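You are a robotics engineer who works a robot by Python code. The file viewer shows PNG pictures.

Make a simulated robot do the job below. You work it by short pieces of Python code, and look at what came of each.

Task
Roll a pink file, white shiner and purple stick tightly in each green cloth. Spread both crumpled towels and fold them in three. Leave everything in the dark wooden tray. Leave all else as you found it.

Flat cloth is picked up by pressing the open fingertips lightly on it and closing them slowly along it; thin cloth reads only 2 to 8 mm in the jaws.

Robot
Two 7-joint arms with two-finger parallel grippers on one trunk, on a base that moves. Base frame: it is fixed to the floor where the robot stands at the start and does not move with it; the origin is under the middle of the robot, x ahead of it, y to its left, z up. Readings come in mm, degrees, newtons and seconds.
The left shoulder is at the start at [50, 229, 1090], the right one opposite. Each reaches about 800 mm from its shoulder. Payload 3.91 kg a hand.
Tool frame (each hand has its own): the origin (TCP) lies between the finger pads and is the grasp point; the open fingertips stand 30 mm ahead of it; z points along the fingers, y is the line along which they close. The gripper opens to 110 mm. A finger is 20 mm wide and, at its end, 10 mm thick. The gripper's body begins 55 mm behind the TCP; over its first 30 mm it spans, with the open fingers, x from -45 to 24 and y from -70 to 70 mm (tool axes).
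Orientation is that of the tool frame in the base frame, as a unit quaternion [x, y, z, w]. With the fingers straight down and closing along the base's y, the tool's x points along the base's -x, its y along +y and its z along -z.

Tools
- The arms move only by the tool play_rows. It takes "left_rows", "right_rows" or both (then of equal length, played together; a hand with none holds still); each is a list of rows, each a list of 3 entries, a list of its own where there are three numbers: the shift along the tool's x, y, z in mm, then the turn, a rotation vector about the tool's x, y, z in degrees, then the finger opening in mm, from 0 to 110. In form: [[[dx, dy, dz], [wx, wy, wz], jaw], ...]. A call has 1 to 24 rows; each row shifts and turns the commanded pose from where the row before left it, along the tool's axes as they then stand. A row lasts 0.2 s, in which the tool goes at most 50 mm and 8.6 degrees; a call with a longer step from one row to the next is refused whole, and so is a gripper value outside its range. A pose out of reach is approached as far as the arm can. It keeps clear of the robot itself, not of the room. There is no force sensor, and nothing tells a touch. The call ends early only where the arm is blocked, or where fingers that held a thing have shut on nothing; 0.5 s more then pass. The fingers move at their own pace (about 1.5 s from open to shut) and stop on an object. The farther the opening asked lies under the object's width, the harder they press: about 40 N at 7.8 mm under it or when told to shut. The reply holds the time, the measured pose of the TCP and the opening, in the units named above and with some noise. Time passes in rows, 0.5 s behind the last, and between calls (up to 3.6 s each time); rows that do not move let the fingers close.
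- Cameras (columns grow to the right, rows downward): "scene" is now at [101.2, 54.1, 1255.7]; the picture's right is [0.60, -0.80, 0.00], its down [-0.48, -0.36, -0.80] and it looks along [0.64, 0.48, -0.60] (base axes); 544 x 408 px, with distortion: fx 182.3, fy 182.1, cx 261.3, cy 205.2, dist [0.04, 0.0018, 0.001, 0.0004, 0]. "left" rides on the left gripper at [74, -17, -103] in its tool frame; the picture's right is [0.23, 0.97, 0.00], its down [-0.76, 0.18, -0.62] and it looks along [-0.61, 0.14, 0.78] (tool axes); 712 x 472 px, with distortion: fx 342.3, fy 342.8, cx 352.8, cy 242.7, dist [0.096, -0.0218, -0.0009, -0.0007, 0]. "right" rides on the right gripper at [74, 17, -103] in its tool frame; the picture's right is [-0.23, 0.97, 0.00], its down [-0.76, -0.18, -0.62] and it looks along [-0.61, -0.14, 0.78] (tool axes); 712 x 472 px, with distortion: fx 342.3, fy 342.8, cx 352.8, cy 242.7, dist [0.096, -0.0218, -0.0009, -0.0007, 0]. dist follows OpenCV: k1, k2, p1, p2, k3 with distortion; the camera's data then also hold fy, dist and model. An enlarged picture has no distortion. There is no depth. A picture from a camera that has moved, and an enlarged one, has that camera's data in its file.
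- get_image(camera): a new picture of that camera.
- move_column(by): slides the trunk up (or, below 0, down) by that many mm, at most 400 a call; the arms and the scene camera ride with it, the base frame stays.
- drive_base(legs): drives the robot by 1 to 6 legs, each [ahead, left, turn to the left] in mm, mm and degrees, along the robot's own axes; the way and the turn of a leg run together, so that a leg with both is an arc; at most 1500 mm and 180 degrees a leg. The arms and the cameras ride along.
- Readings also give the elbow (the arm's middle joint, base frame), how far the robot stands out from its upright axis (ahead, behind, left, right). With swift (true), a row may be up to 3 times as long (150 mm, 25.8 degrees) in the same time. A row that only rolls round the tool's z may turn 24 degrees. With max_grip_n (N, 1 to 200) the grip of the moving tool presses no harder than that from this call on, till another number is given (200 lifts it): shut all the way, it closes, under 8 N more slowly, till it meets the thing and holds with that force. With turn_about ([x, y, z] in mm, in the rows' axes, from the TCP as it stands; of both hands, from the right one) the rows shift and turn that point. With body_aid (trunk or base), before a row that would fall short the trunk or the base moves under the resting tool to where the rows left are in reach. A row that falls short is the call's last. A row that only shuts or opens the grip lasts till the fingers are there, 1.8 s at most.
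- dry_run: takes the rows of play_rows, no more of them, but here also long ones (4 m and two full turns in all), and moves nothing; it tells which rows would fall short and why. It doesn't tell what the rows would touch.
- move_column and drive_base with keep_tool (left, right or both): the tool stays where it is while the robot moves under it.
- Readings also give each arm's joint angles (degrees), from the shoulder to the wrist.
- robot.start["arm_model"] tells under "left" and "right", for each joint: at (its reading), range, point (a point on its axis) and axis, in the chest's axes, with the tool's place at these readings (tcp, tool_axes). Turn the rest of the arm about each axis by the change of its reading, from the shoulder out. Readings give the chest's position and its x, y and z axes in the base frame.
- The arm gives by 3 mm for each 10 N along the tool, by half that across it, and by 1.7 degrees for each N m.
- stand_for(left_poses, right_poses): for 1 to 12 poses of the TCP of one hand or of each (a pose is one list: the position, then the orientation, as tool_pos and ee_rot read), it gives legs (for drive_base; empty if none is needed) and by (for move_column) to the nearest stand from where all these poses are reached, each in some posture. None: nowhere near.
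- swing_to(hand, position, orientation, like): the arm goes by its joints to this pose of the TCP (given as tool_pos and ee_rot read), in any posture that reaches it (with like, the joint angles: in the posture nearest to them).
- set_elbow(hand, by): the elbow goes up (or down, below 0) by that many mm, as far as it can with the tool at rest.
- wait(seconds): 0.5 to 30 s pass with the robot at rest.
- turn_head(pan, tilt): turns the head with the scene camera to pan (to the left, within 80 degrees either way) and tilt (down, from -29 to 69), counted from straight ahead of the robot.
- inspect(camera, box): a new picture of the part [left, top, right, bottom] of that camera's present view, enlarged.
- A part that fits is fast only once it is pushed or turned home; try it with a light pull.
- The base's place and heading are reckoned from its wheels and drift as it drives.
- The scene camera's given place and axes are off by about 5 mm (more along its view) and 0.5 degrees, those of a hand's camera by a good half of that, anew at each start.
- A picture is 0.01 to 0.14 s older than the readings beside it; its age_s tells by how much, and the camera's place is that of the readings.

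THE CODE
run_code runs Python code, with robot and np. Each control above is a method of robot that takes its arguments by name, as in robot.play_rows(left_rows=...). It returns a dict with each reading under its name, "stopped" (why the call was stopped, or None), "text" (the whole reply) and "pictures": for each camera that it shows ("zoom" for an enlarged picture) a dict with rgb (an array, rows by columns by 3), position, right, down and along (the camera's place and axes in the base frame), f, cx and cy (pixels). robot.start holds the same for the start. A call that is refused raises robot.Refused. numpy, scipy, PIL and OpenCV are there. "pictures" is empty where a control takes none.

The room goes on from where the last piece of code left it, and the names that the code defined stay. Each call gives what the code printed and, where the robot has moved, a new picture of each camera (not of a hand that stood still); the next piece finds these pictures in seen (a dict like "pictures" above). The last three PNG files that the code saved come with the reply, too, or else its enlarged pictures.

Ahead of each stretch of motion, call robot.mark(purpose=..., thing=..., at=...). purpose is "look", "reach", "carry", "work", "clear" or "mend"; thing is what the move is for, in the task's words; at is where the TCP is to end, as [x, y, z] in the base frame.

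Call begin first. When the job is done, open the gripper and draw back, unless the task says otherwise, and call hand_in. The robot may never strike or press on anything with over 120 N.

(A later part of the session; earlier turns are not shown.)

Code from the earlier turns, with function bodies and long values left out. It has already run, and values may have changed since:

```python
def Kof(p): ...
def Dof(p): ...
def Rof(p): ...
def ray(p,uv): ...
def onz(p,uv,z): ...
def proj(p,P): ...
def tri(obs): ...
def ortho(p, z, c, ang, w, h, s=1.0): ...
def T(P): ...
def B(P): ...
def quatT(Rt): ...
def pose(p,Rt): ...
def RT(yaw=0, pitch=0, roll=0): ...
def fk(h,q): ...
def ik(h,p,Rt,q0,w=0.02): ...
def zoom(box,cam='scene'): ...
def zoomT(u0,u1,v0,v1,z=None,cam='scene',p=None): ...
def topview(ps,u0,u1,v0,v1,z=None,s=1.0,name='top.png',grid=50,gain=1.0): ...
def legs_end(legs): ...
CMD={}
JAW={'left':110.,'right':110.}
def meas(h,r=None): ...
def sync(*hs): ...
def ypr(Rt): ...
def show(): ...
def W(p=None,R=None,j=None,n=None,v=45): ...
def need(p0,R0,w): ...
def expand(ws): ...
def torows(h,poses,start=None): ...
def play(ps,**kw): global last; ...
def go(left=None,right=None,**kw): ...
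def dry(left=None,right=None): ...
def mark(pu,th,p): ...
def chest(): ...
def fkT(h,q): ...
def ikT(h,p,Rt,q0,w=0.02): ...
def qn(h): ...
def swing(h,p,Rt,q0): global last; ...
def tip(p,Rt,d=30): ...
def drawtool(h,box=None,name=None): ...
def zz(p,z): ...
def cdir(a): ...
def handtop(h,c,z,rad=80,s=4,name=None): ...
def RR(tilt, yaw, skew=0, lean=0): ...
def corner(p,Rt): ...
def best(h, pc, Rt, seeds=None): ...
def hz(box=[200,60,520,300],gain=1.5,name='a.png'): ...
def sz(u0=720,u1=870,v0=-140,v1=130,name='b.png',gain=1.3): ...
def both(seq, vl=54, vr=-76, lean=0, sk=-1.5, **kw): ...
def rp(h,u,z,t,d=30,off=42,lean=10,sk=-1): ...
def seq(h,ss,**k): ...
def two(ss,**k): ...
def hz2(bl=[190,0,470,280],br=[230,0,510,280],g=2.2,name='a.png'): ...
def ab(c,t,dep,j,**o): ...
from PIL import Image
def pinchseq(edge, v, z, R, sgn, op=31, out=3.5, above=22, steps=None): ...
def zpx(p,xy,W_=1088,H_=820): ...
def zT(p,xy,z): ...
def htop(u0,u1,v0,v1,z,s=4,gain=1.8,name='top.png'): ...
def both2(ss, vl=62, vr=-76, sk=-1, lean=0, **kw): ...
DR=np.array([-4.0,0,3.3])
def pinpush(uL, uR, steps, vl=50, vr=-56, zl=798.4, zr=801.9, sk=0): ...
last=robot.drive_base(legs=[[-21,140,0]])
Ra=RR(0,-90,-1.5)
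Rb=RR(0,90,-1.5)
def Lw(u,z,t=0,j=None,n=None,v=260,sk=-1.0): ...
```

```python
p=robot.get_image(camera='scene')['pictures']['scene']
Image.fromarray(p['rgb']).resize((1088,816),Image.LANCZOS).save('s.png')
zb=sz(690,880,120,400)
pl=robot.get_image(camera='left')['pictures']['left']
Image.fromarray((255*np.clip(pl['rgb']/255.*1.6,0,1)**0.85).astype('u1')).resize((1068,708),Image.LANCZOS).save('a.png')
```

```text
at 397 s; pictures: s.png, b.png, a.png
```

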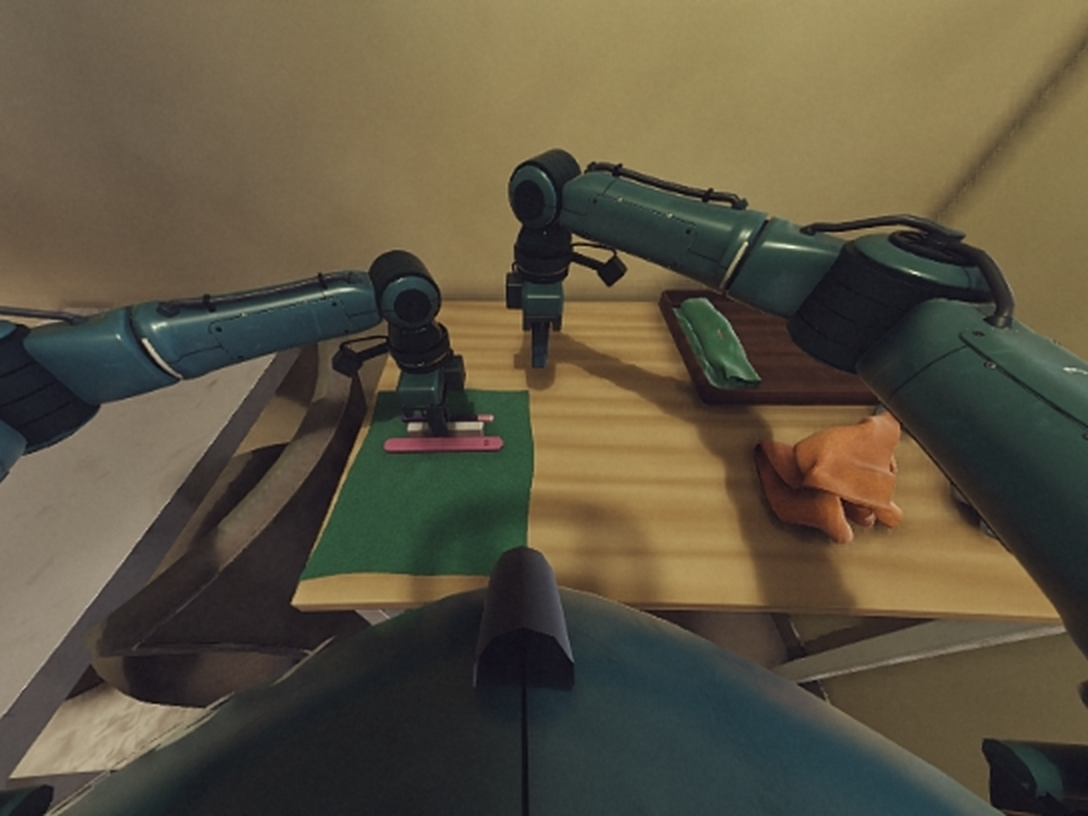

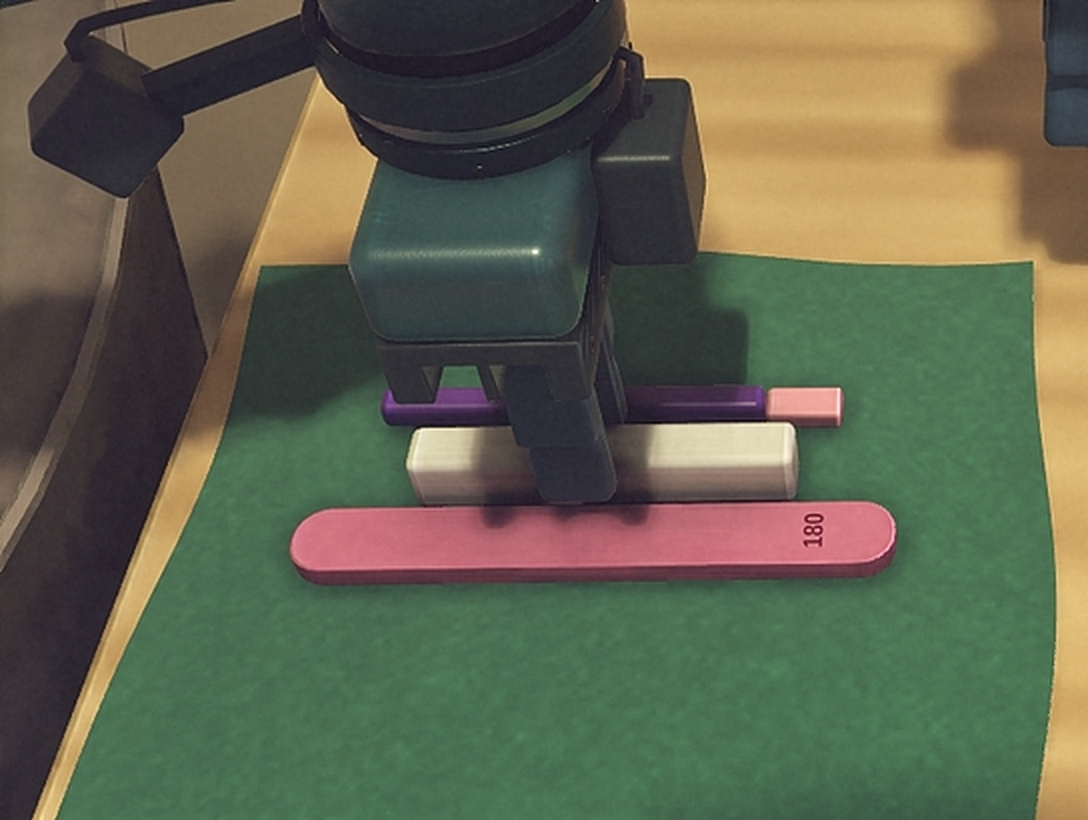

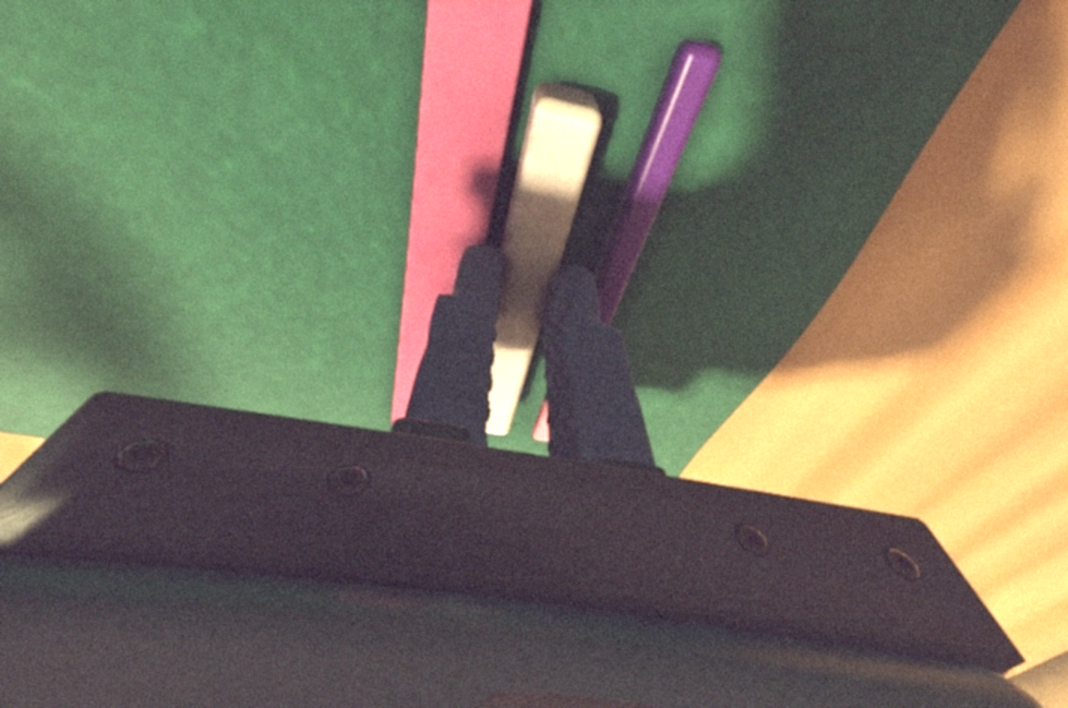

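```python
def piv(Pu,Pz,t):
    a=np.radians(t);return Pu-14*np.sin(a)+7.5*np.cos(a),Pz+14*np.cos(a)+7.5*np.sin(a)
mark('carry','white shiner',(768,260,814.5))
ws=[]
for (Pu,Pz,t) in [(759,801,8.3),(762,801,16.6),(765,801.3,25),(768.5,801.3,33.3),(771.5,801,41.6),(773.5,800.2,50)]:
    u,z=piv(Pu,Pz,t);ws.append(Lw(u,z,t,None,1,sk=0))
ws.append(W(n=1))
r=go(left=ws);show()
mark('clear','white shiner',(745,260,850))
r=go(left=[Lw(768,815.6,50,20,3,sk=0),Lw(758,816.5,48,20,2,sk=0),Lw(749,816.5,42,20,2,sk=0),Lw(743,816,34,20,1,sk=0),Lw(735,835,17,32,2,sk=0),Lw(728,838,0,32,2,sk=0)]);show()
zb=sz(690,880,120,400)
handtop('left',(755,275),806,rad=90,s=4.5,name='a.png');
```

```text
left [743.6 260.1 835.4] ypr [-90.1  -0.   50.2] gap 15.3 err [-1.   0.1  1.2] q [  72.   40. -100.  129.   15.  -87.    7.] elb [ 594.  557. 1004.]
right [840.  119.5 911.1] ypr [88.7 -0.2 -0.1] gap 32.2 err [-0.  -0.5  1.1] q [ 88.  10. -84.  67.  86. -95. -32.] elb [ 658. -118. 1078.]
t 399.0 stopped None chest [ 302.1  148.7 1086.9]
left [727.5 260.  868.7] ypr [-89.8   0.1  -0.2] gap 32.2 err [-0.5  0.   0.7] q [ 80.  36. -83. 108.  83. -93. -18.] elb [ 617.  539. 1043.]
right [840.  119.5 911.1] ypr [88.7 -0.2 -0.1] gap 32.2 err [-0.  -0.5  1.1] q [ 88.  10. -84.  67.  86. -95. -32.] elb [ 658. -118. 1078.]
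t 402.6 stopped None chest [ 302.2  148.6 1086.9]
at 403 s; pictures: scene, left, b.png, a.png
```

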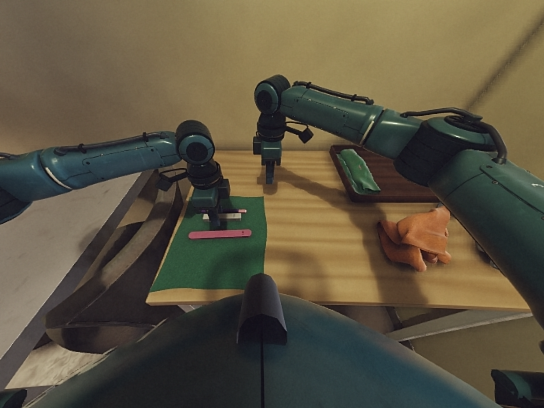

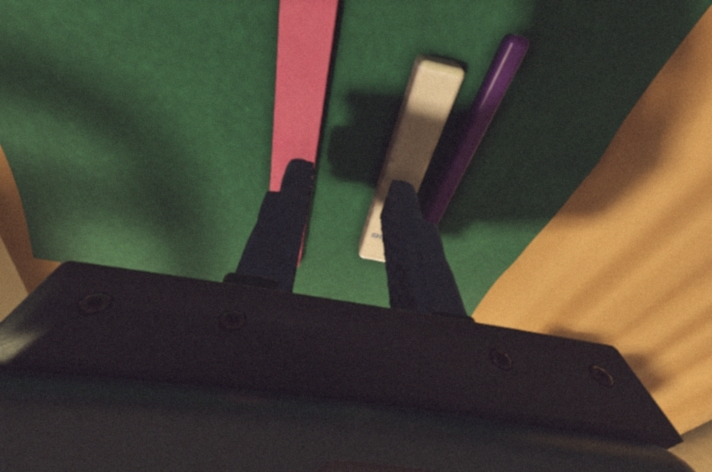

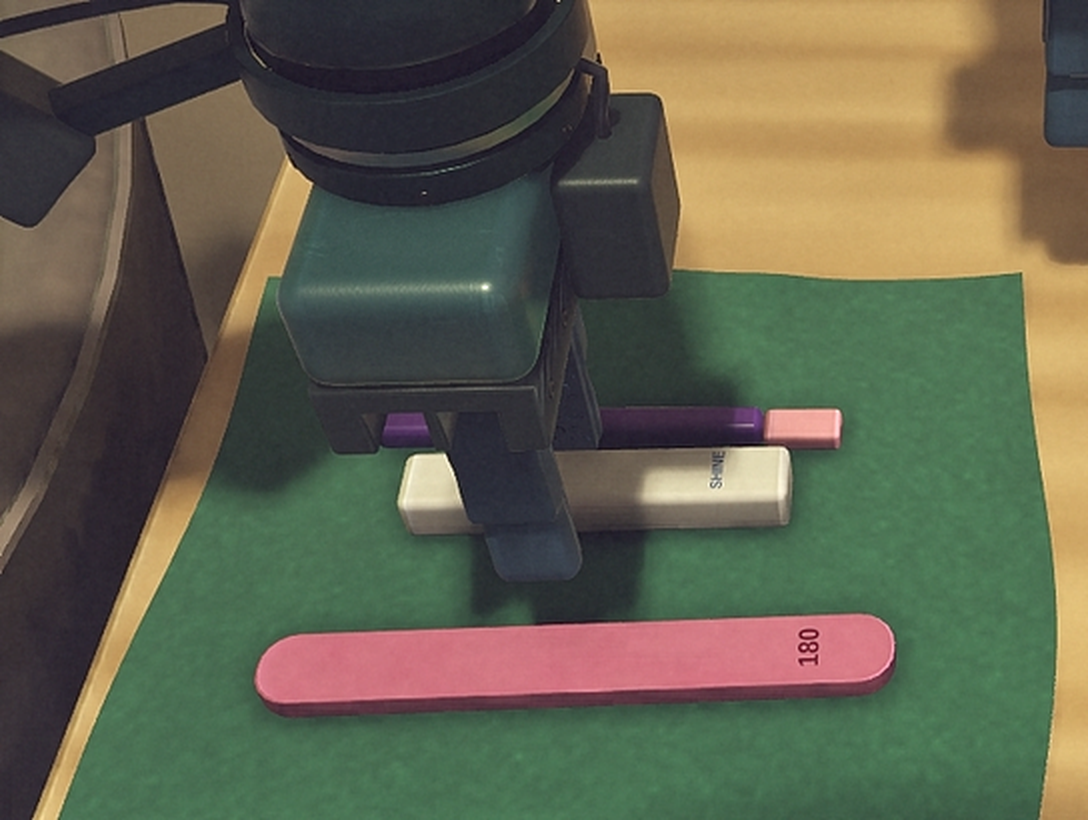

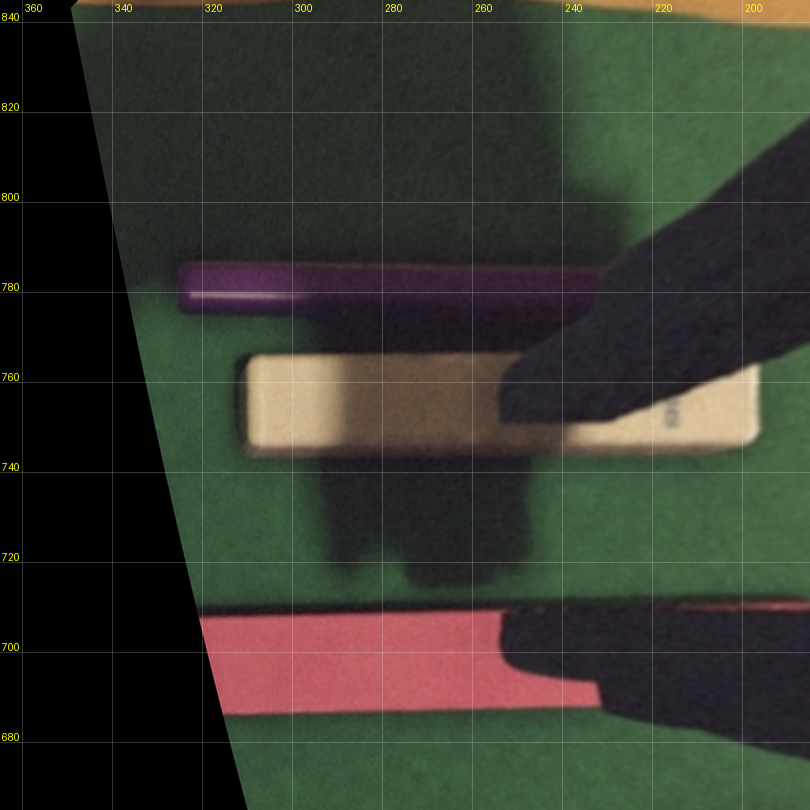

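```python
pl=robot.get_image(camera='left')['pictures']['left']
a=np.array(topview([pl],660,880,130,380,z=799.5,s=3.6,name=None,grid=20,gain=1.6))
b=np.array(topview([pl],660,880,130,380,z=814.5,s=3.6,name=None,grid=20,gain=1.6))
Image.fromarray(np.hstack([a,b])).save('a.png')
for nm,px,z in [('fileL',(256,677),806.5),('fileR',(896,646),806.5),('shL',(400,478),814.5),('shR',(790,470),814.5),('stL',(380,428),805),('stR',(842,425),805),('cL',(268,278),799.5),('cR',(1022,273),799.5),('e1',(700,271),799.5),('e2',(850,281),799.5)]:
    print(nm,zT(zb,px,z))
```

```text
fileL [689.4 343.4 806.5]
fileR [697.2 171.9 806.5]
shL [751.  315.4 814.5]
shR [752.5 203.5 814.5]
stL [777.9 329.  805. ]
stR [777.4 190.1 805. ]
cL [847.5 381.5 799.5]
cR [846.7 134.4 799.5]
e1 [849.  240.3 799.5]
e2 [843.7 190.8 799.5]
at 403 s; pictures: a.png
```

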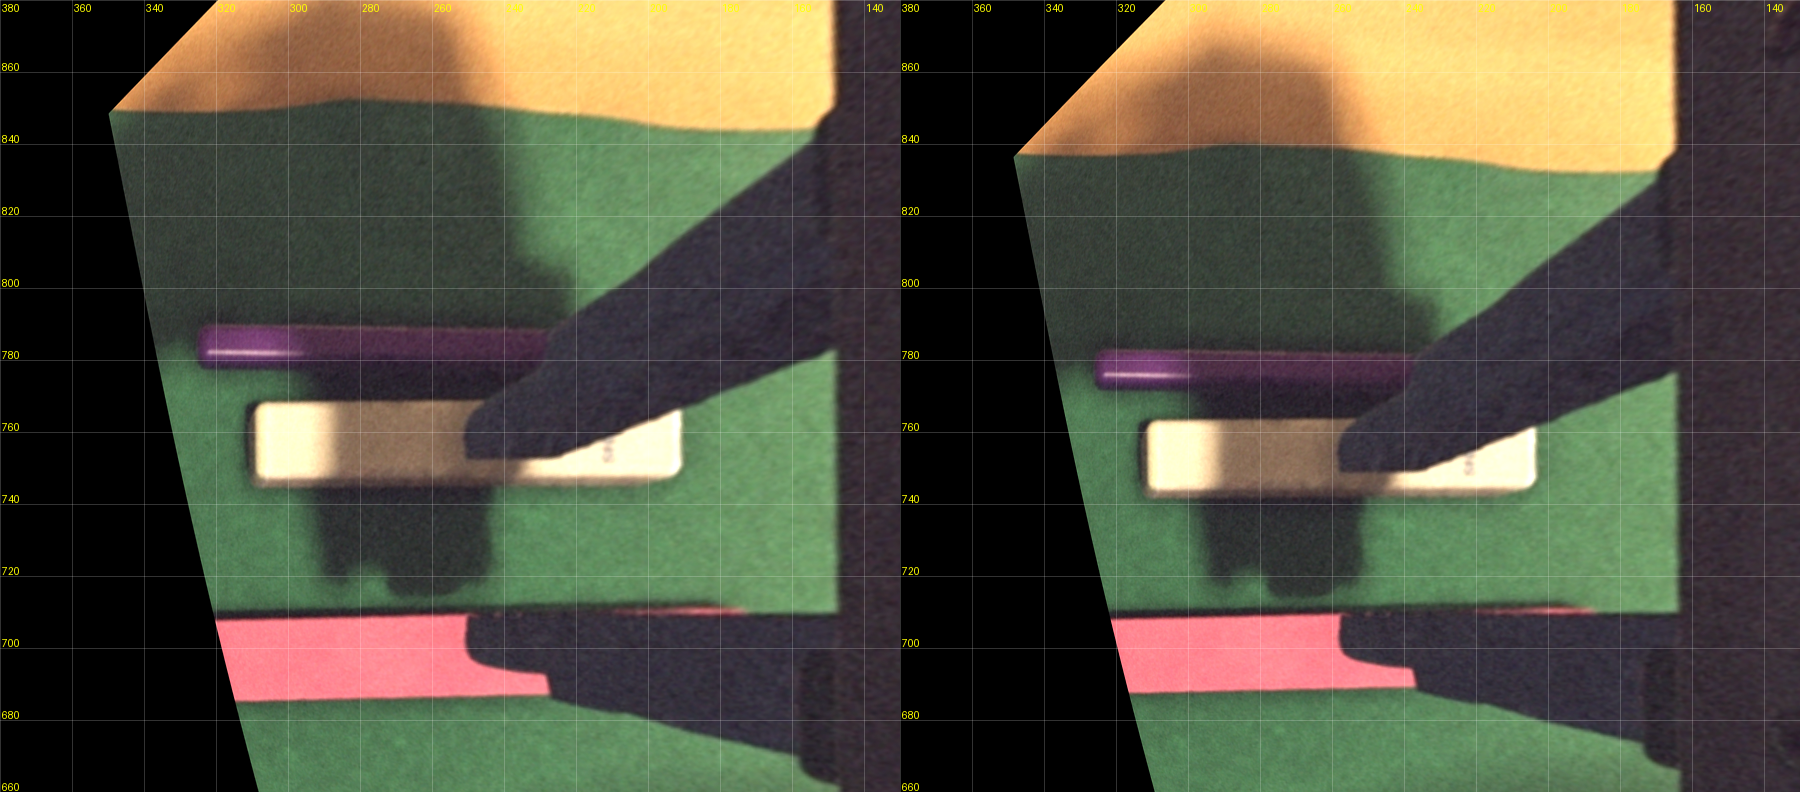

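```python
mark('work','purple stick and white shiner',(746.5,260,801.5))
r=go(left=[Lw(762,826,0,57,3,sk=0),Lw(762,808,0,57,1,sk=0),Lw(762,801.8,0,57,1,sk=0),W(n=1),Lw(757,801.8,0,48,1,sk=0),Lw(752,801.8,0,40,1,sk=0),Lw(748.5,801.8,0,34,1,sk=0),Lw(746.5,801.8,0,29.5,1,sk=0),W(n=2)],max_grip_n=8);show()
mark('reach','pink file',(698.3,260,800.2))
r=go(left=[Lw(746.5,803,0,36,1,sk=0),W(n=1),Lw(746,826,0,36,1,sk=0),Lw(722,832,0,36,1,sk=.7),Lw(698.3,822,0,36,1,sk=1.5)]);show()
zb=sz(690,880,120,400)
pl=robot.get_image(camera='left')['pictures']['left']
a=np.array(topview([pl],660,880,130,380,z=805,s=3.6,name=None,grid=20,gain=1.6))
b=np.array(topview([pl],660,880,130,380,z=814.5,s=3.6,name=None,grid=20,gain=1.6))
Image.fromarray(np.hstack([a,b])).save('a.png')
```

```text
left [746.6 260.7 831.9] ypr [-89.8   0.1  -0.1] gap 33.3 err [0.1 0.7 0.1] q [ 78.  34. -86. 102.  79. -89. -22.] elb [ 618.  533. 1031.]
right [840.  119.5 911. ] ypr [88.7 -0.2 -0.1] gap 32.2 err [ 0.  -0.5  1. ] q [ 88.  10. -84.  67.  86. -95. -32.] elb [ 658. -118. 1078.]
t 405.4 stopped None chest [ 302.3  148.6 1087. ]
left [698.  259.9 852.4] ypr [-88.4  -0.4  -0.1] gap 36.4 err [-0.3 -0.1  0.4] q [ 78.  37. -85. 114.  80. -92. -12.] elb [ 610.  547. 1035.]
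right [840.1 119.4 911. ] ypr [88.6 -0.2 -0.1] gap 32.2 err [ 0.1 -0.6  1. ] q [ 88.  10. -84.  67.  86. -95. -32.] elb [ 658. -118. 1078.]
t 406.9 stopped None chest [ 302.4  148.5 1087. ]
at 407 s; pictures: scene, left, b.png, a.png
```

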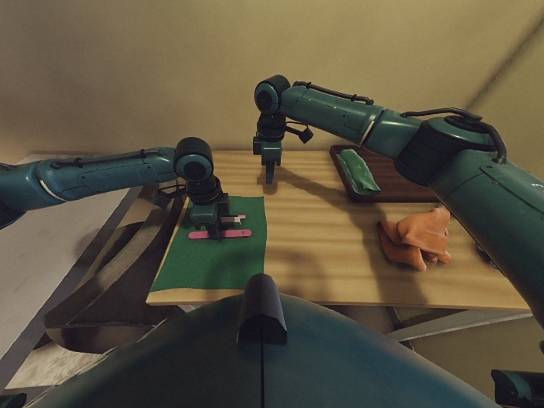

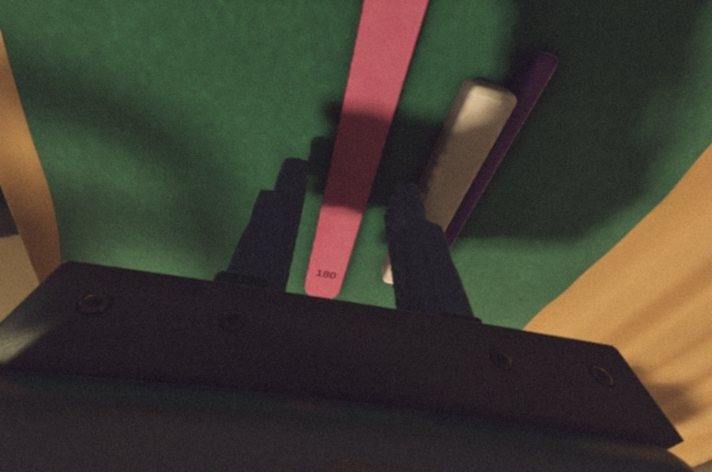

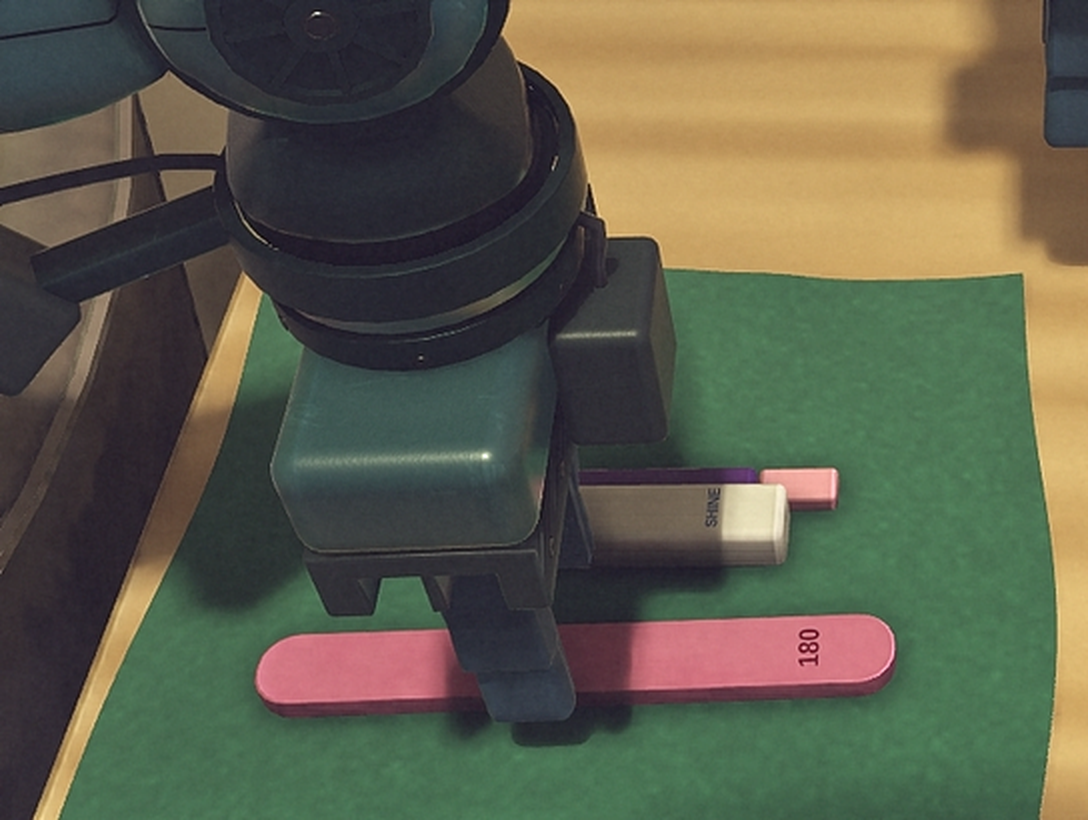

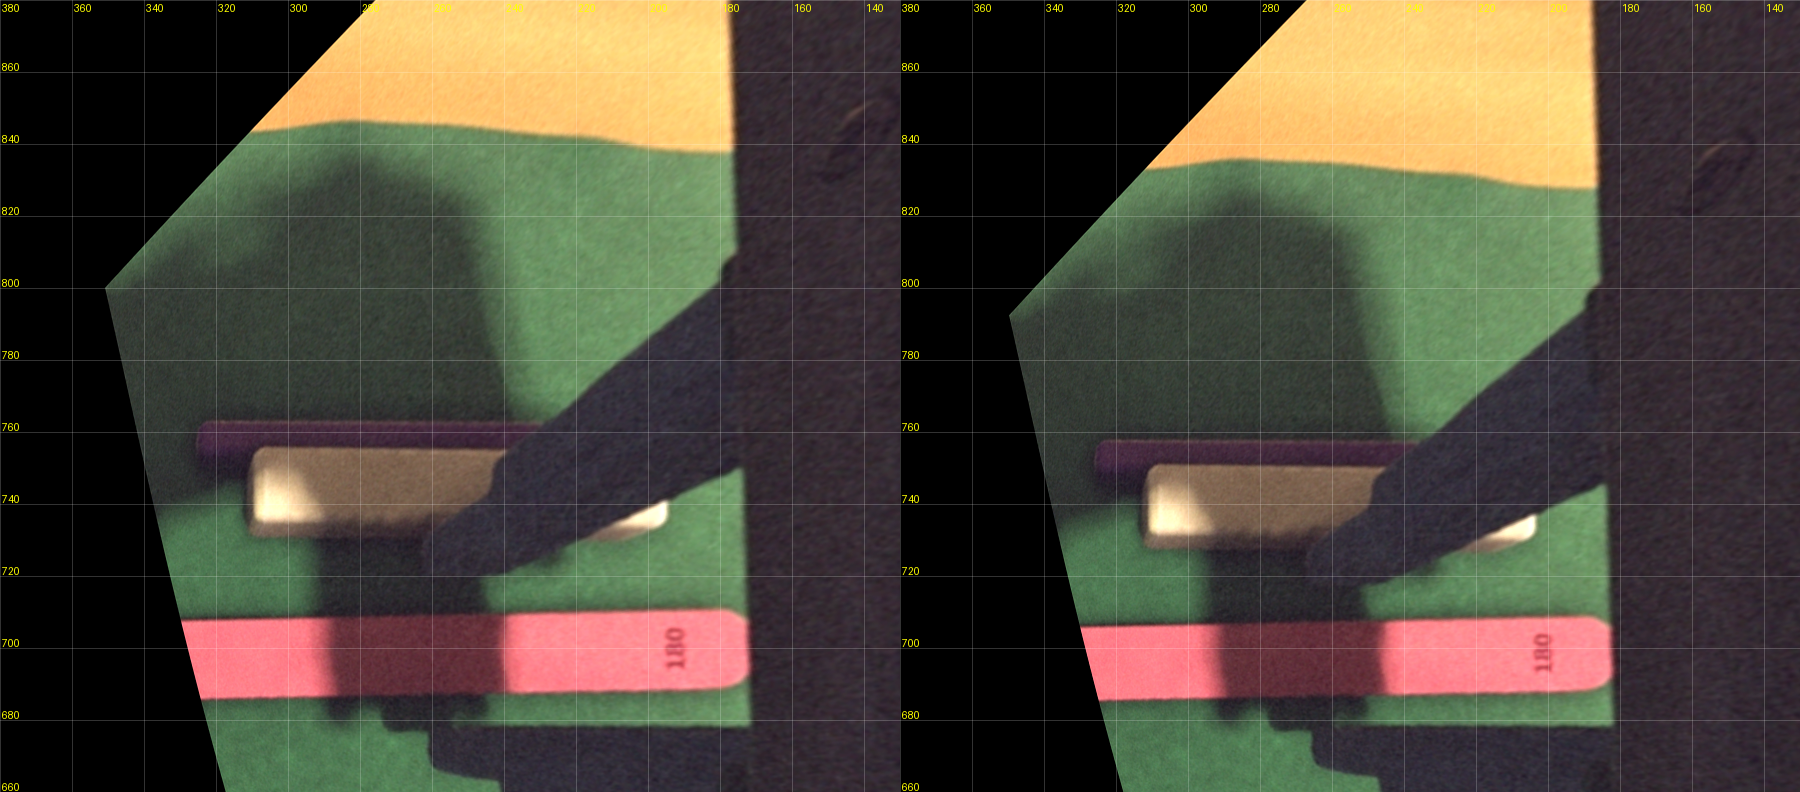

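```python
r=go(left=[Lw(698.4,818,0,31,2,sk=1.4),Lw(698.4,806,0,31,1,sk=1.4),Lw(698.4,800.4,0,31,1,sk=1.4),W(j=12,n=1),W(n=2)],max_grip_n=10);show()
print(last['left_finger_gap'])
if 19<last['left_finger_gap']<25:
    mark('carry','pink file',(742.3,260,815.9))
    r=go(left=[Lw(699,816,0,None,1,sk=1.4),Lw(712,824,0,None,1,sk=.8),Lw(735,823,0,None,1,sk=0),Lw(742.3,819,0,None,1,sk=-.2),Lw(742.3,815.9,0,None,1,sk=-.2)]);show()
    zb=sz(690,880,120,400)
    handtop('left',(745,275),821.5,rad=90,s=4.5,name='a.png');
```

```text
left [698.4 260.  830.6] ypr [-88.5   0.   -0.3] gap 21.6 err [0.  0.  0.2] q [ 76.  37. -86. 113.  78. -90. -12.] elb [ 607.  547. 1025.]
right [840.  119.5 911. ] ypr [88.7 -0.2 -0.1] gap 32.2 err [ 0.  -0.5  1. ] q [ 88.  10. -84.  67.  86. -95. -32.] elb [ 658. -118. 1078.]
t 409.2 stopped None chest [ 302.3  148.6 1087. ]
21.6
left [742.8 260.3 846.2] ypr [-90.   -0.1  -0.3] gap 21.6 err [0.5 0.3 0.3] q [ 79.  34. -85. 103.  81. -91. -21.] elb [ 619.  534. 1037.]
right [840.1 119.6 911. ] ypr [88.7 -0.2 -0.1] gap 32.2 err [ 0.1 -0.4  1. ] q [ 88.  10. -84.  67.  86. -95. -32.] elb [ 658. -118. 1078.]
t 410.5 stopped None chest [ 302.4  148.7 1087.2]
at 411 s; pictures: scene, left, b.png, a.png
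```

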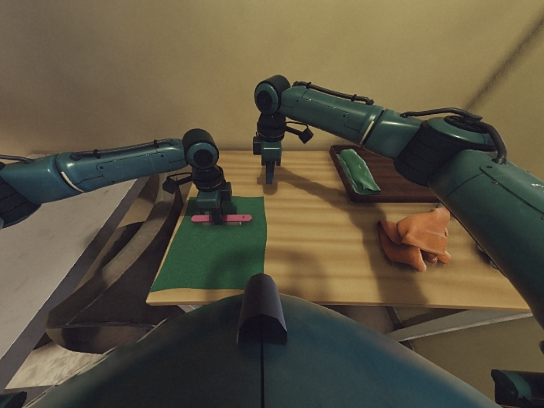

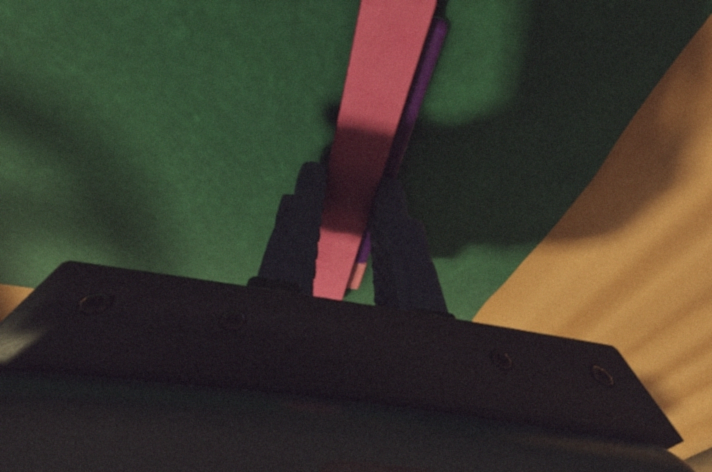

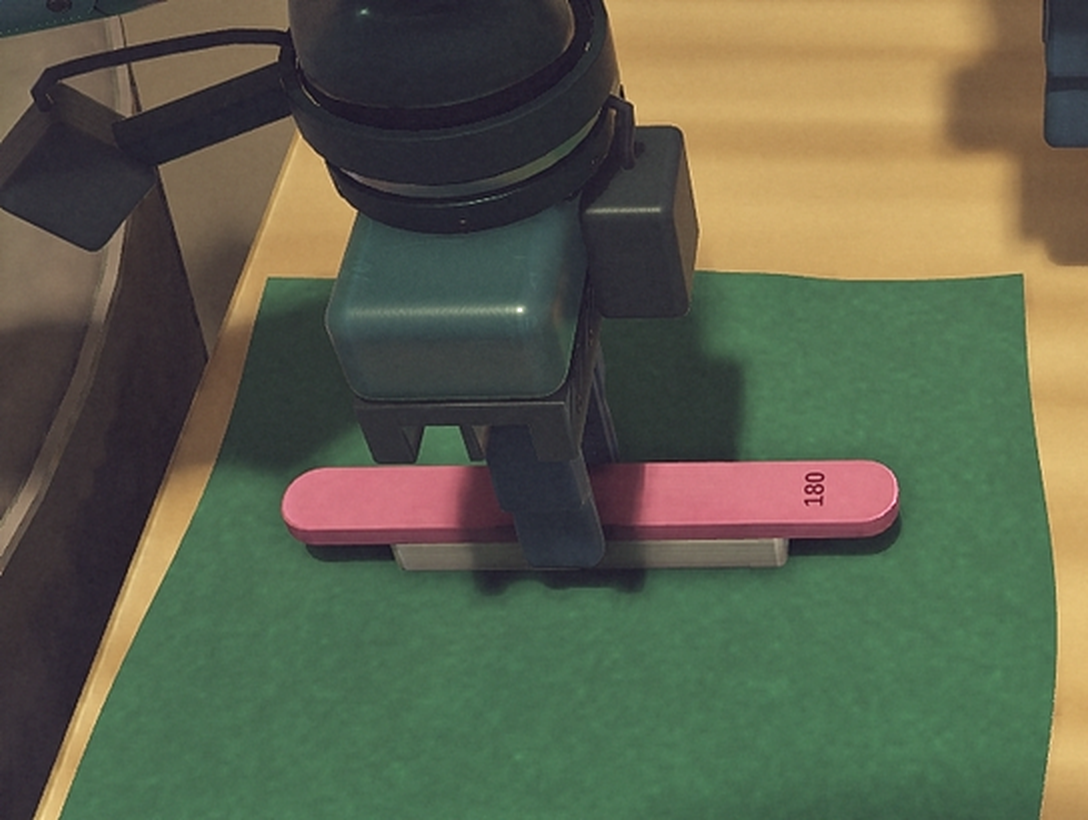

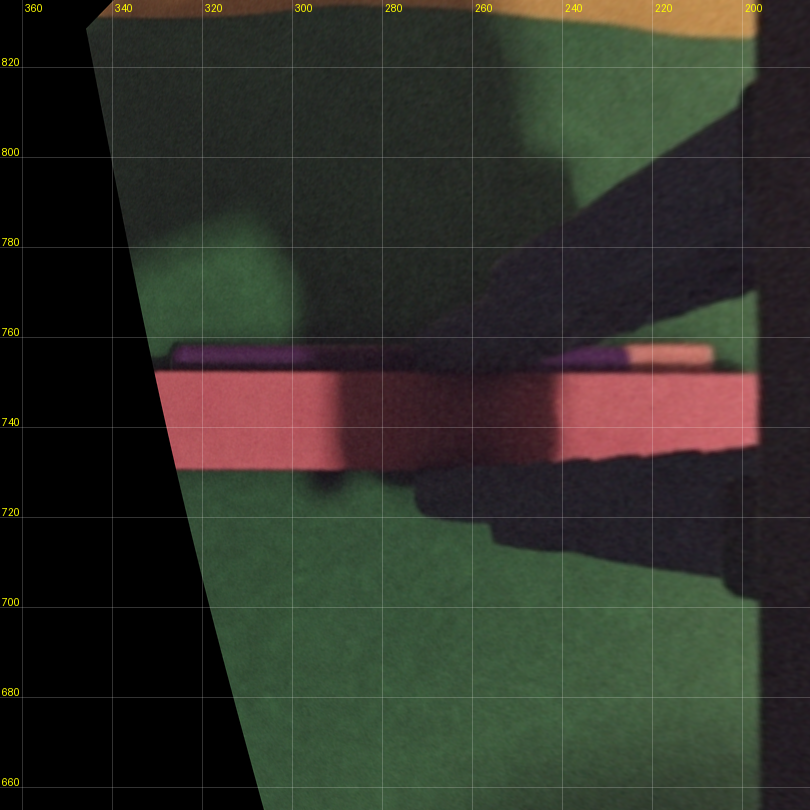

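```python
mark('clear','pink file',(745,262,845))
r=go(left=[Lw(742.3,815.3,0,None,1,sk=-.2),W(j=31,n=1),W(n=1),Lw(742.3,838,0,31,1,sk=-.2)],max_grip_n=15)
mark('reach','green cloth',(837,325,820))
A0=RR(0,-90,0);B0=RR(0,90,0)
r=go(left=[W(tip([790,295,846],A0),A0,32,n=2),W(tip([836,325,826],A0),A0,32,n=2)],right=[W(tip([836,150,862],B0),B0,32,n=2),W(tip(np.array([832,190,826])+DR,B0),B0,32,n=2)]);show()
zb=sz(690,880,120,400)
htop(700,890,130,386,799.5,s=4)
hz2([230,60,510,340],[200,60,480,340])
```

```text
left [835.9 325.5 855.9] ypr [-90.   -0.3  -0.2] gap 31.5 err [-0.1  0.5 -0.1] q [ 80.  34. -83.  82.  82. -91. -42.] elb [ 620.  534. 1045.]
right [828.6 189.8 859.3] ypr [90.   0.1 -0.1] gap 32.2 err [ 0.6 -0.2  0. ] q [ 83.  -1. -86.  59.  82. -90. -31.] elb [ 658.  -58. 1051.]
t 414.0 stopped None chest [ 302.4  148.7 1087.1]
at 414 s; pictures: scene, right, left, b.png, top.png, a.png
```

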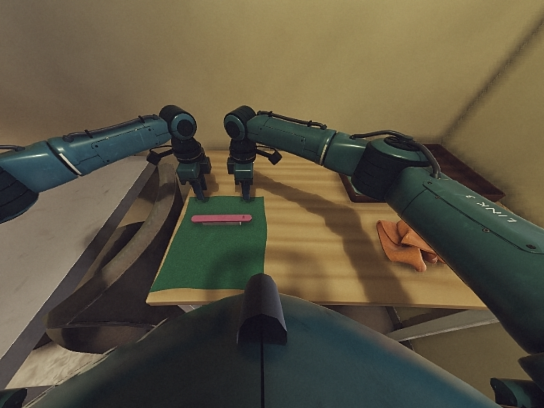

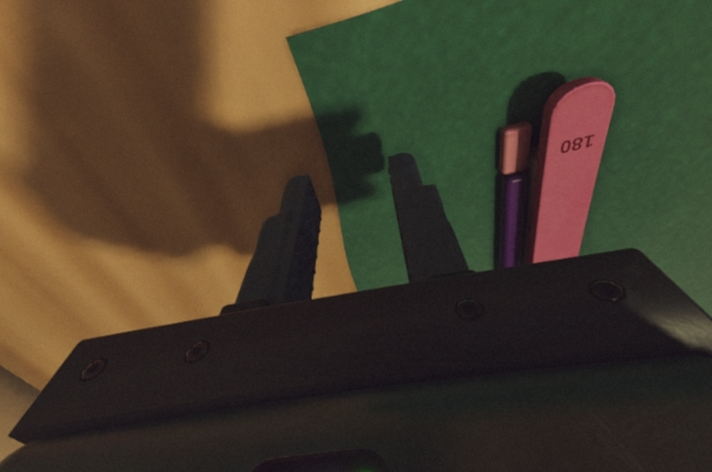

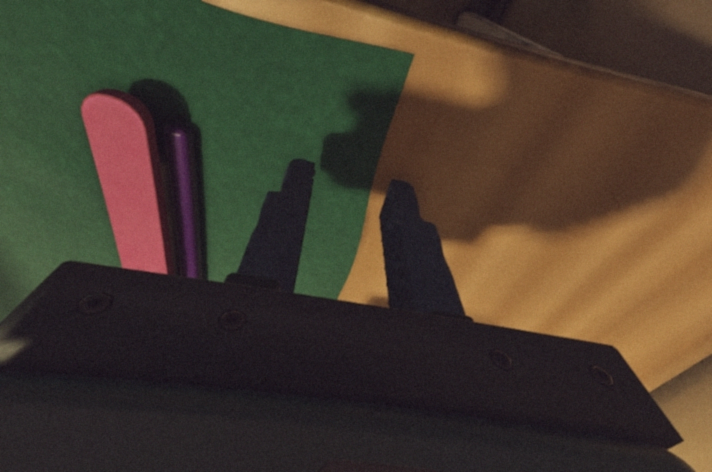

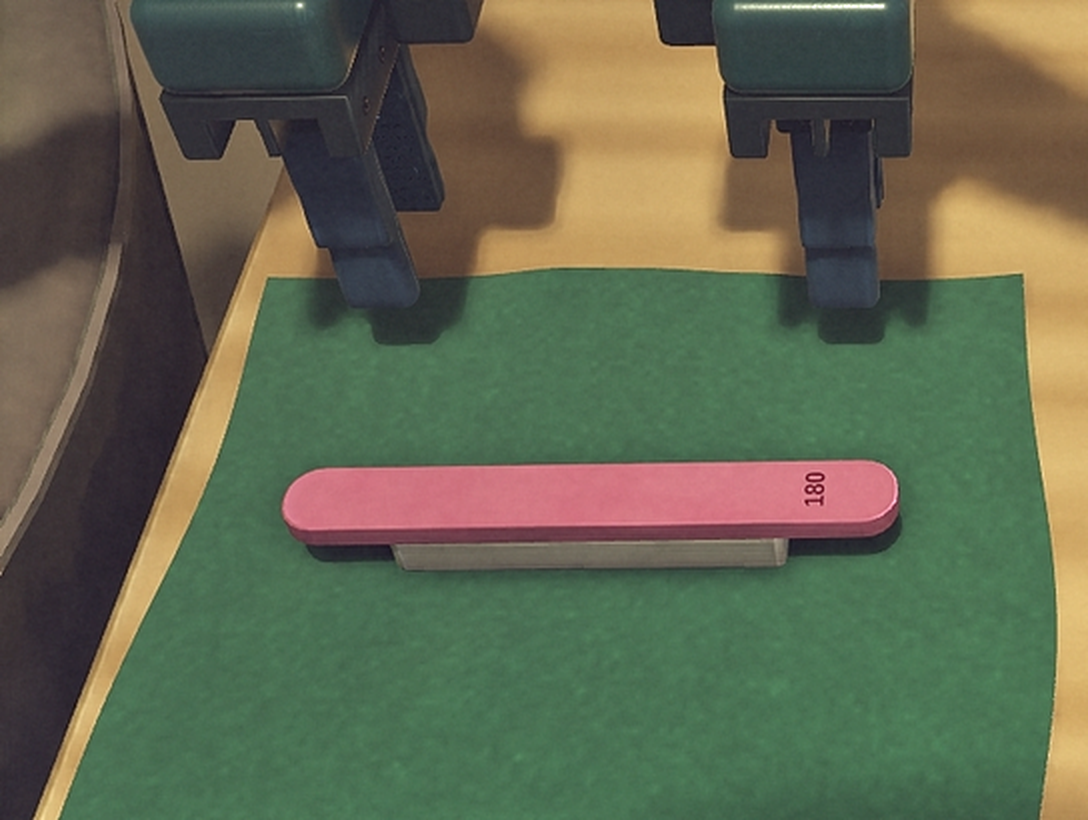

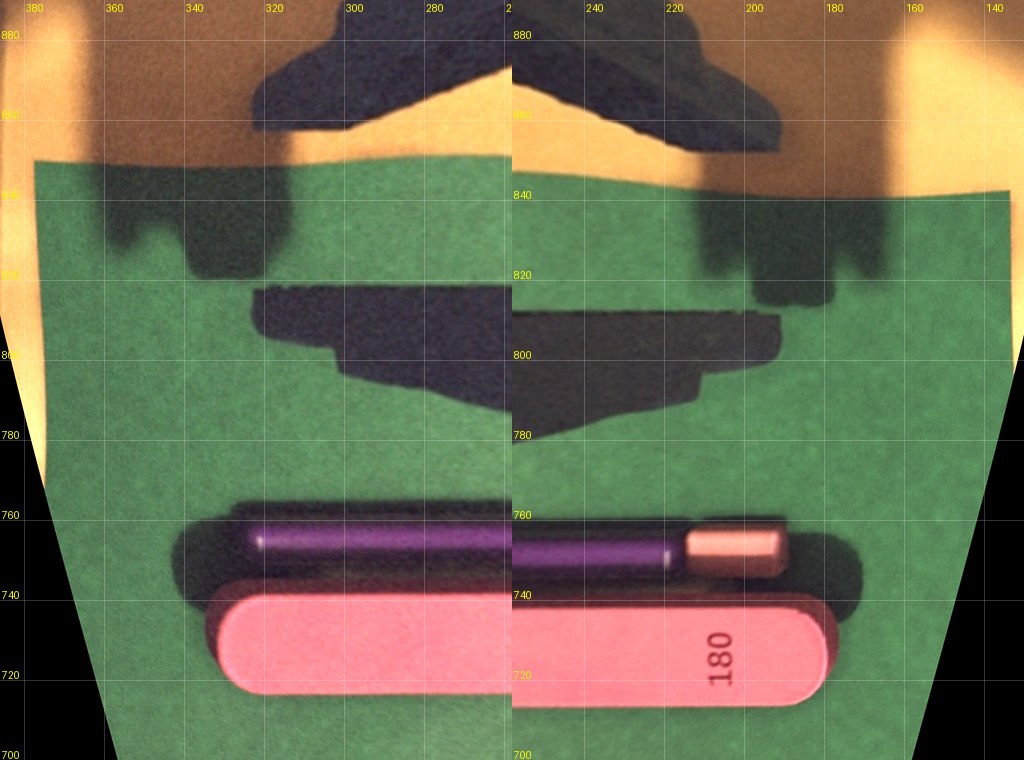

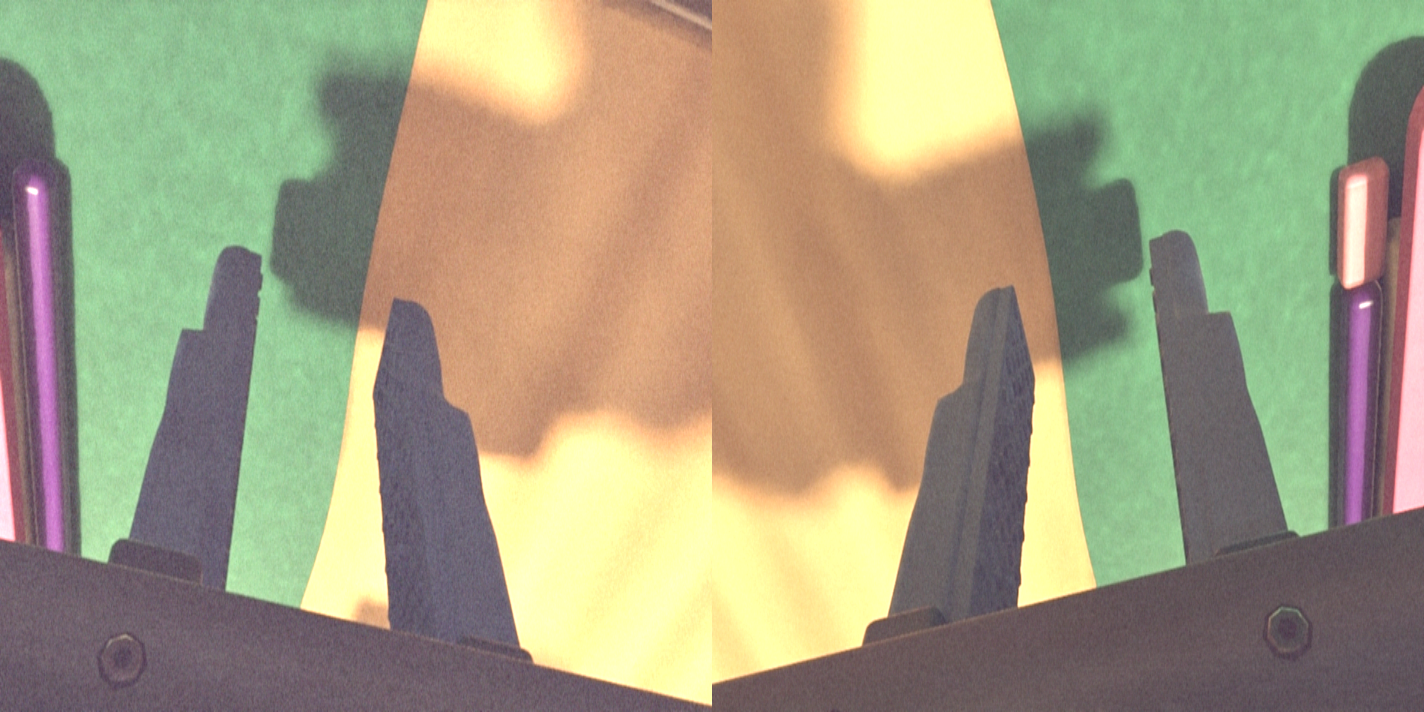

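```python
A2=RR(-2,-90,0);B2=RR(-2,90,0)
mark('reach','green cloth',(826,325,798.3))
r=go(left=pinchseq(848.3,325,798.3,A2,1,op=32,out=4,above=14),right=pinchseq(841,190,801.3,B2,1,op=32,out=4,above=14),max_grip_n=15);show()
zb=sz(690,880,120,400)
hz2()
```

```text
left [823.4 325.3 828.9] ypr [-90.   -0.1  -2.1] gap 11.7 err [-0.8  0.3  0.6] q [ 79.  35. -85.  83.  83. -89. -42.] elb [ 617.  536. 1036.]
right [816.7 190.2 832.7] ypr [90.2  0.2  2.2] gap 1.8 err [-0.2  0.2  1.4] q [ 81.  -1. -87.  59.  82. -89. -31.] elb [ 655.  -60. 1037.]
t 417.1 stopped None chest [ 301.9  148.6 1086.5]
at 417 s; pictures: scene, right, left, b.png, a.png
```

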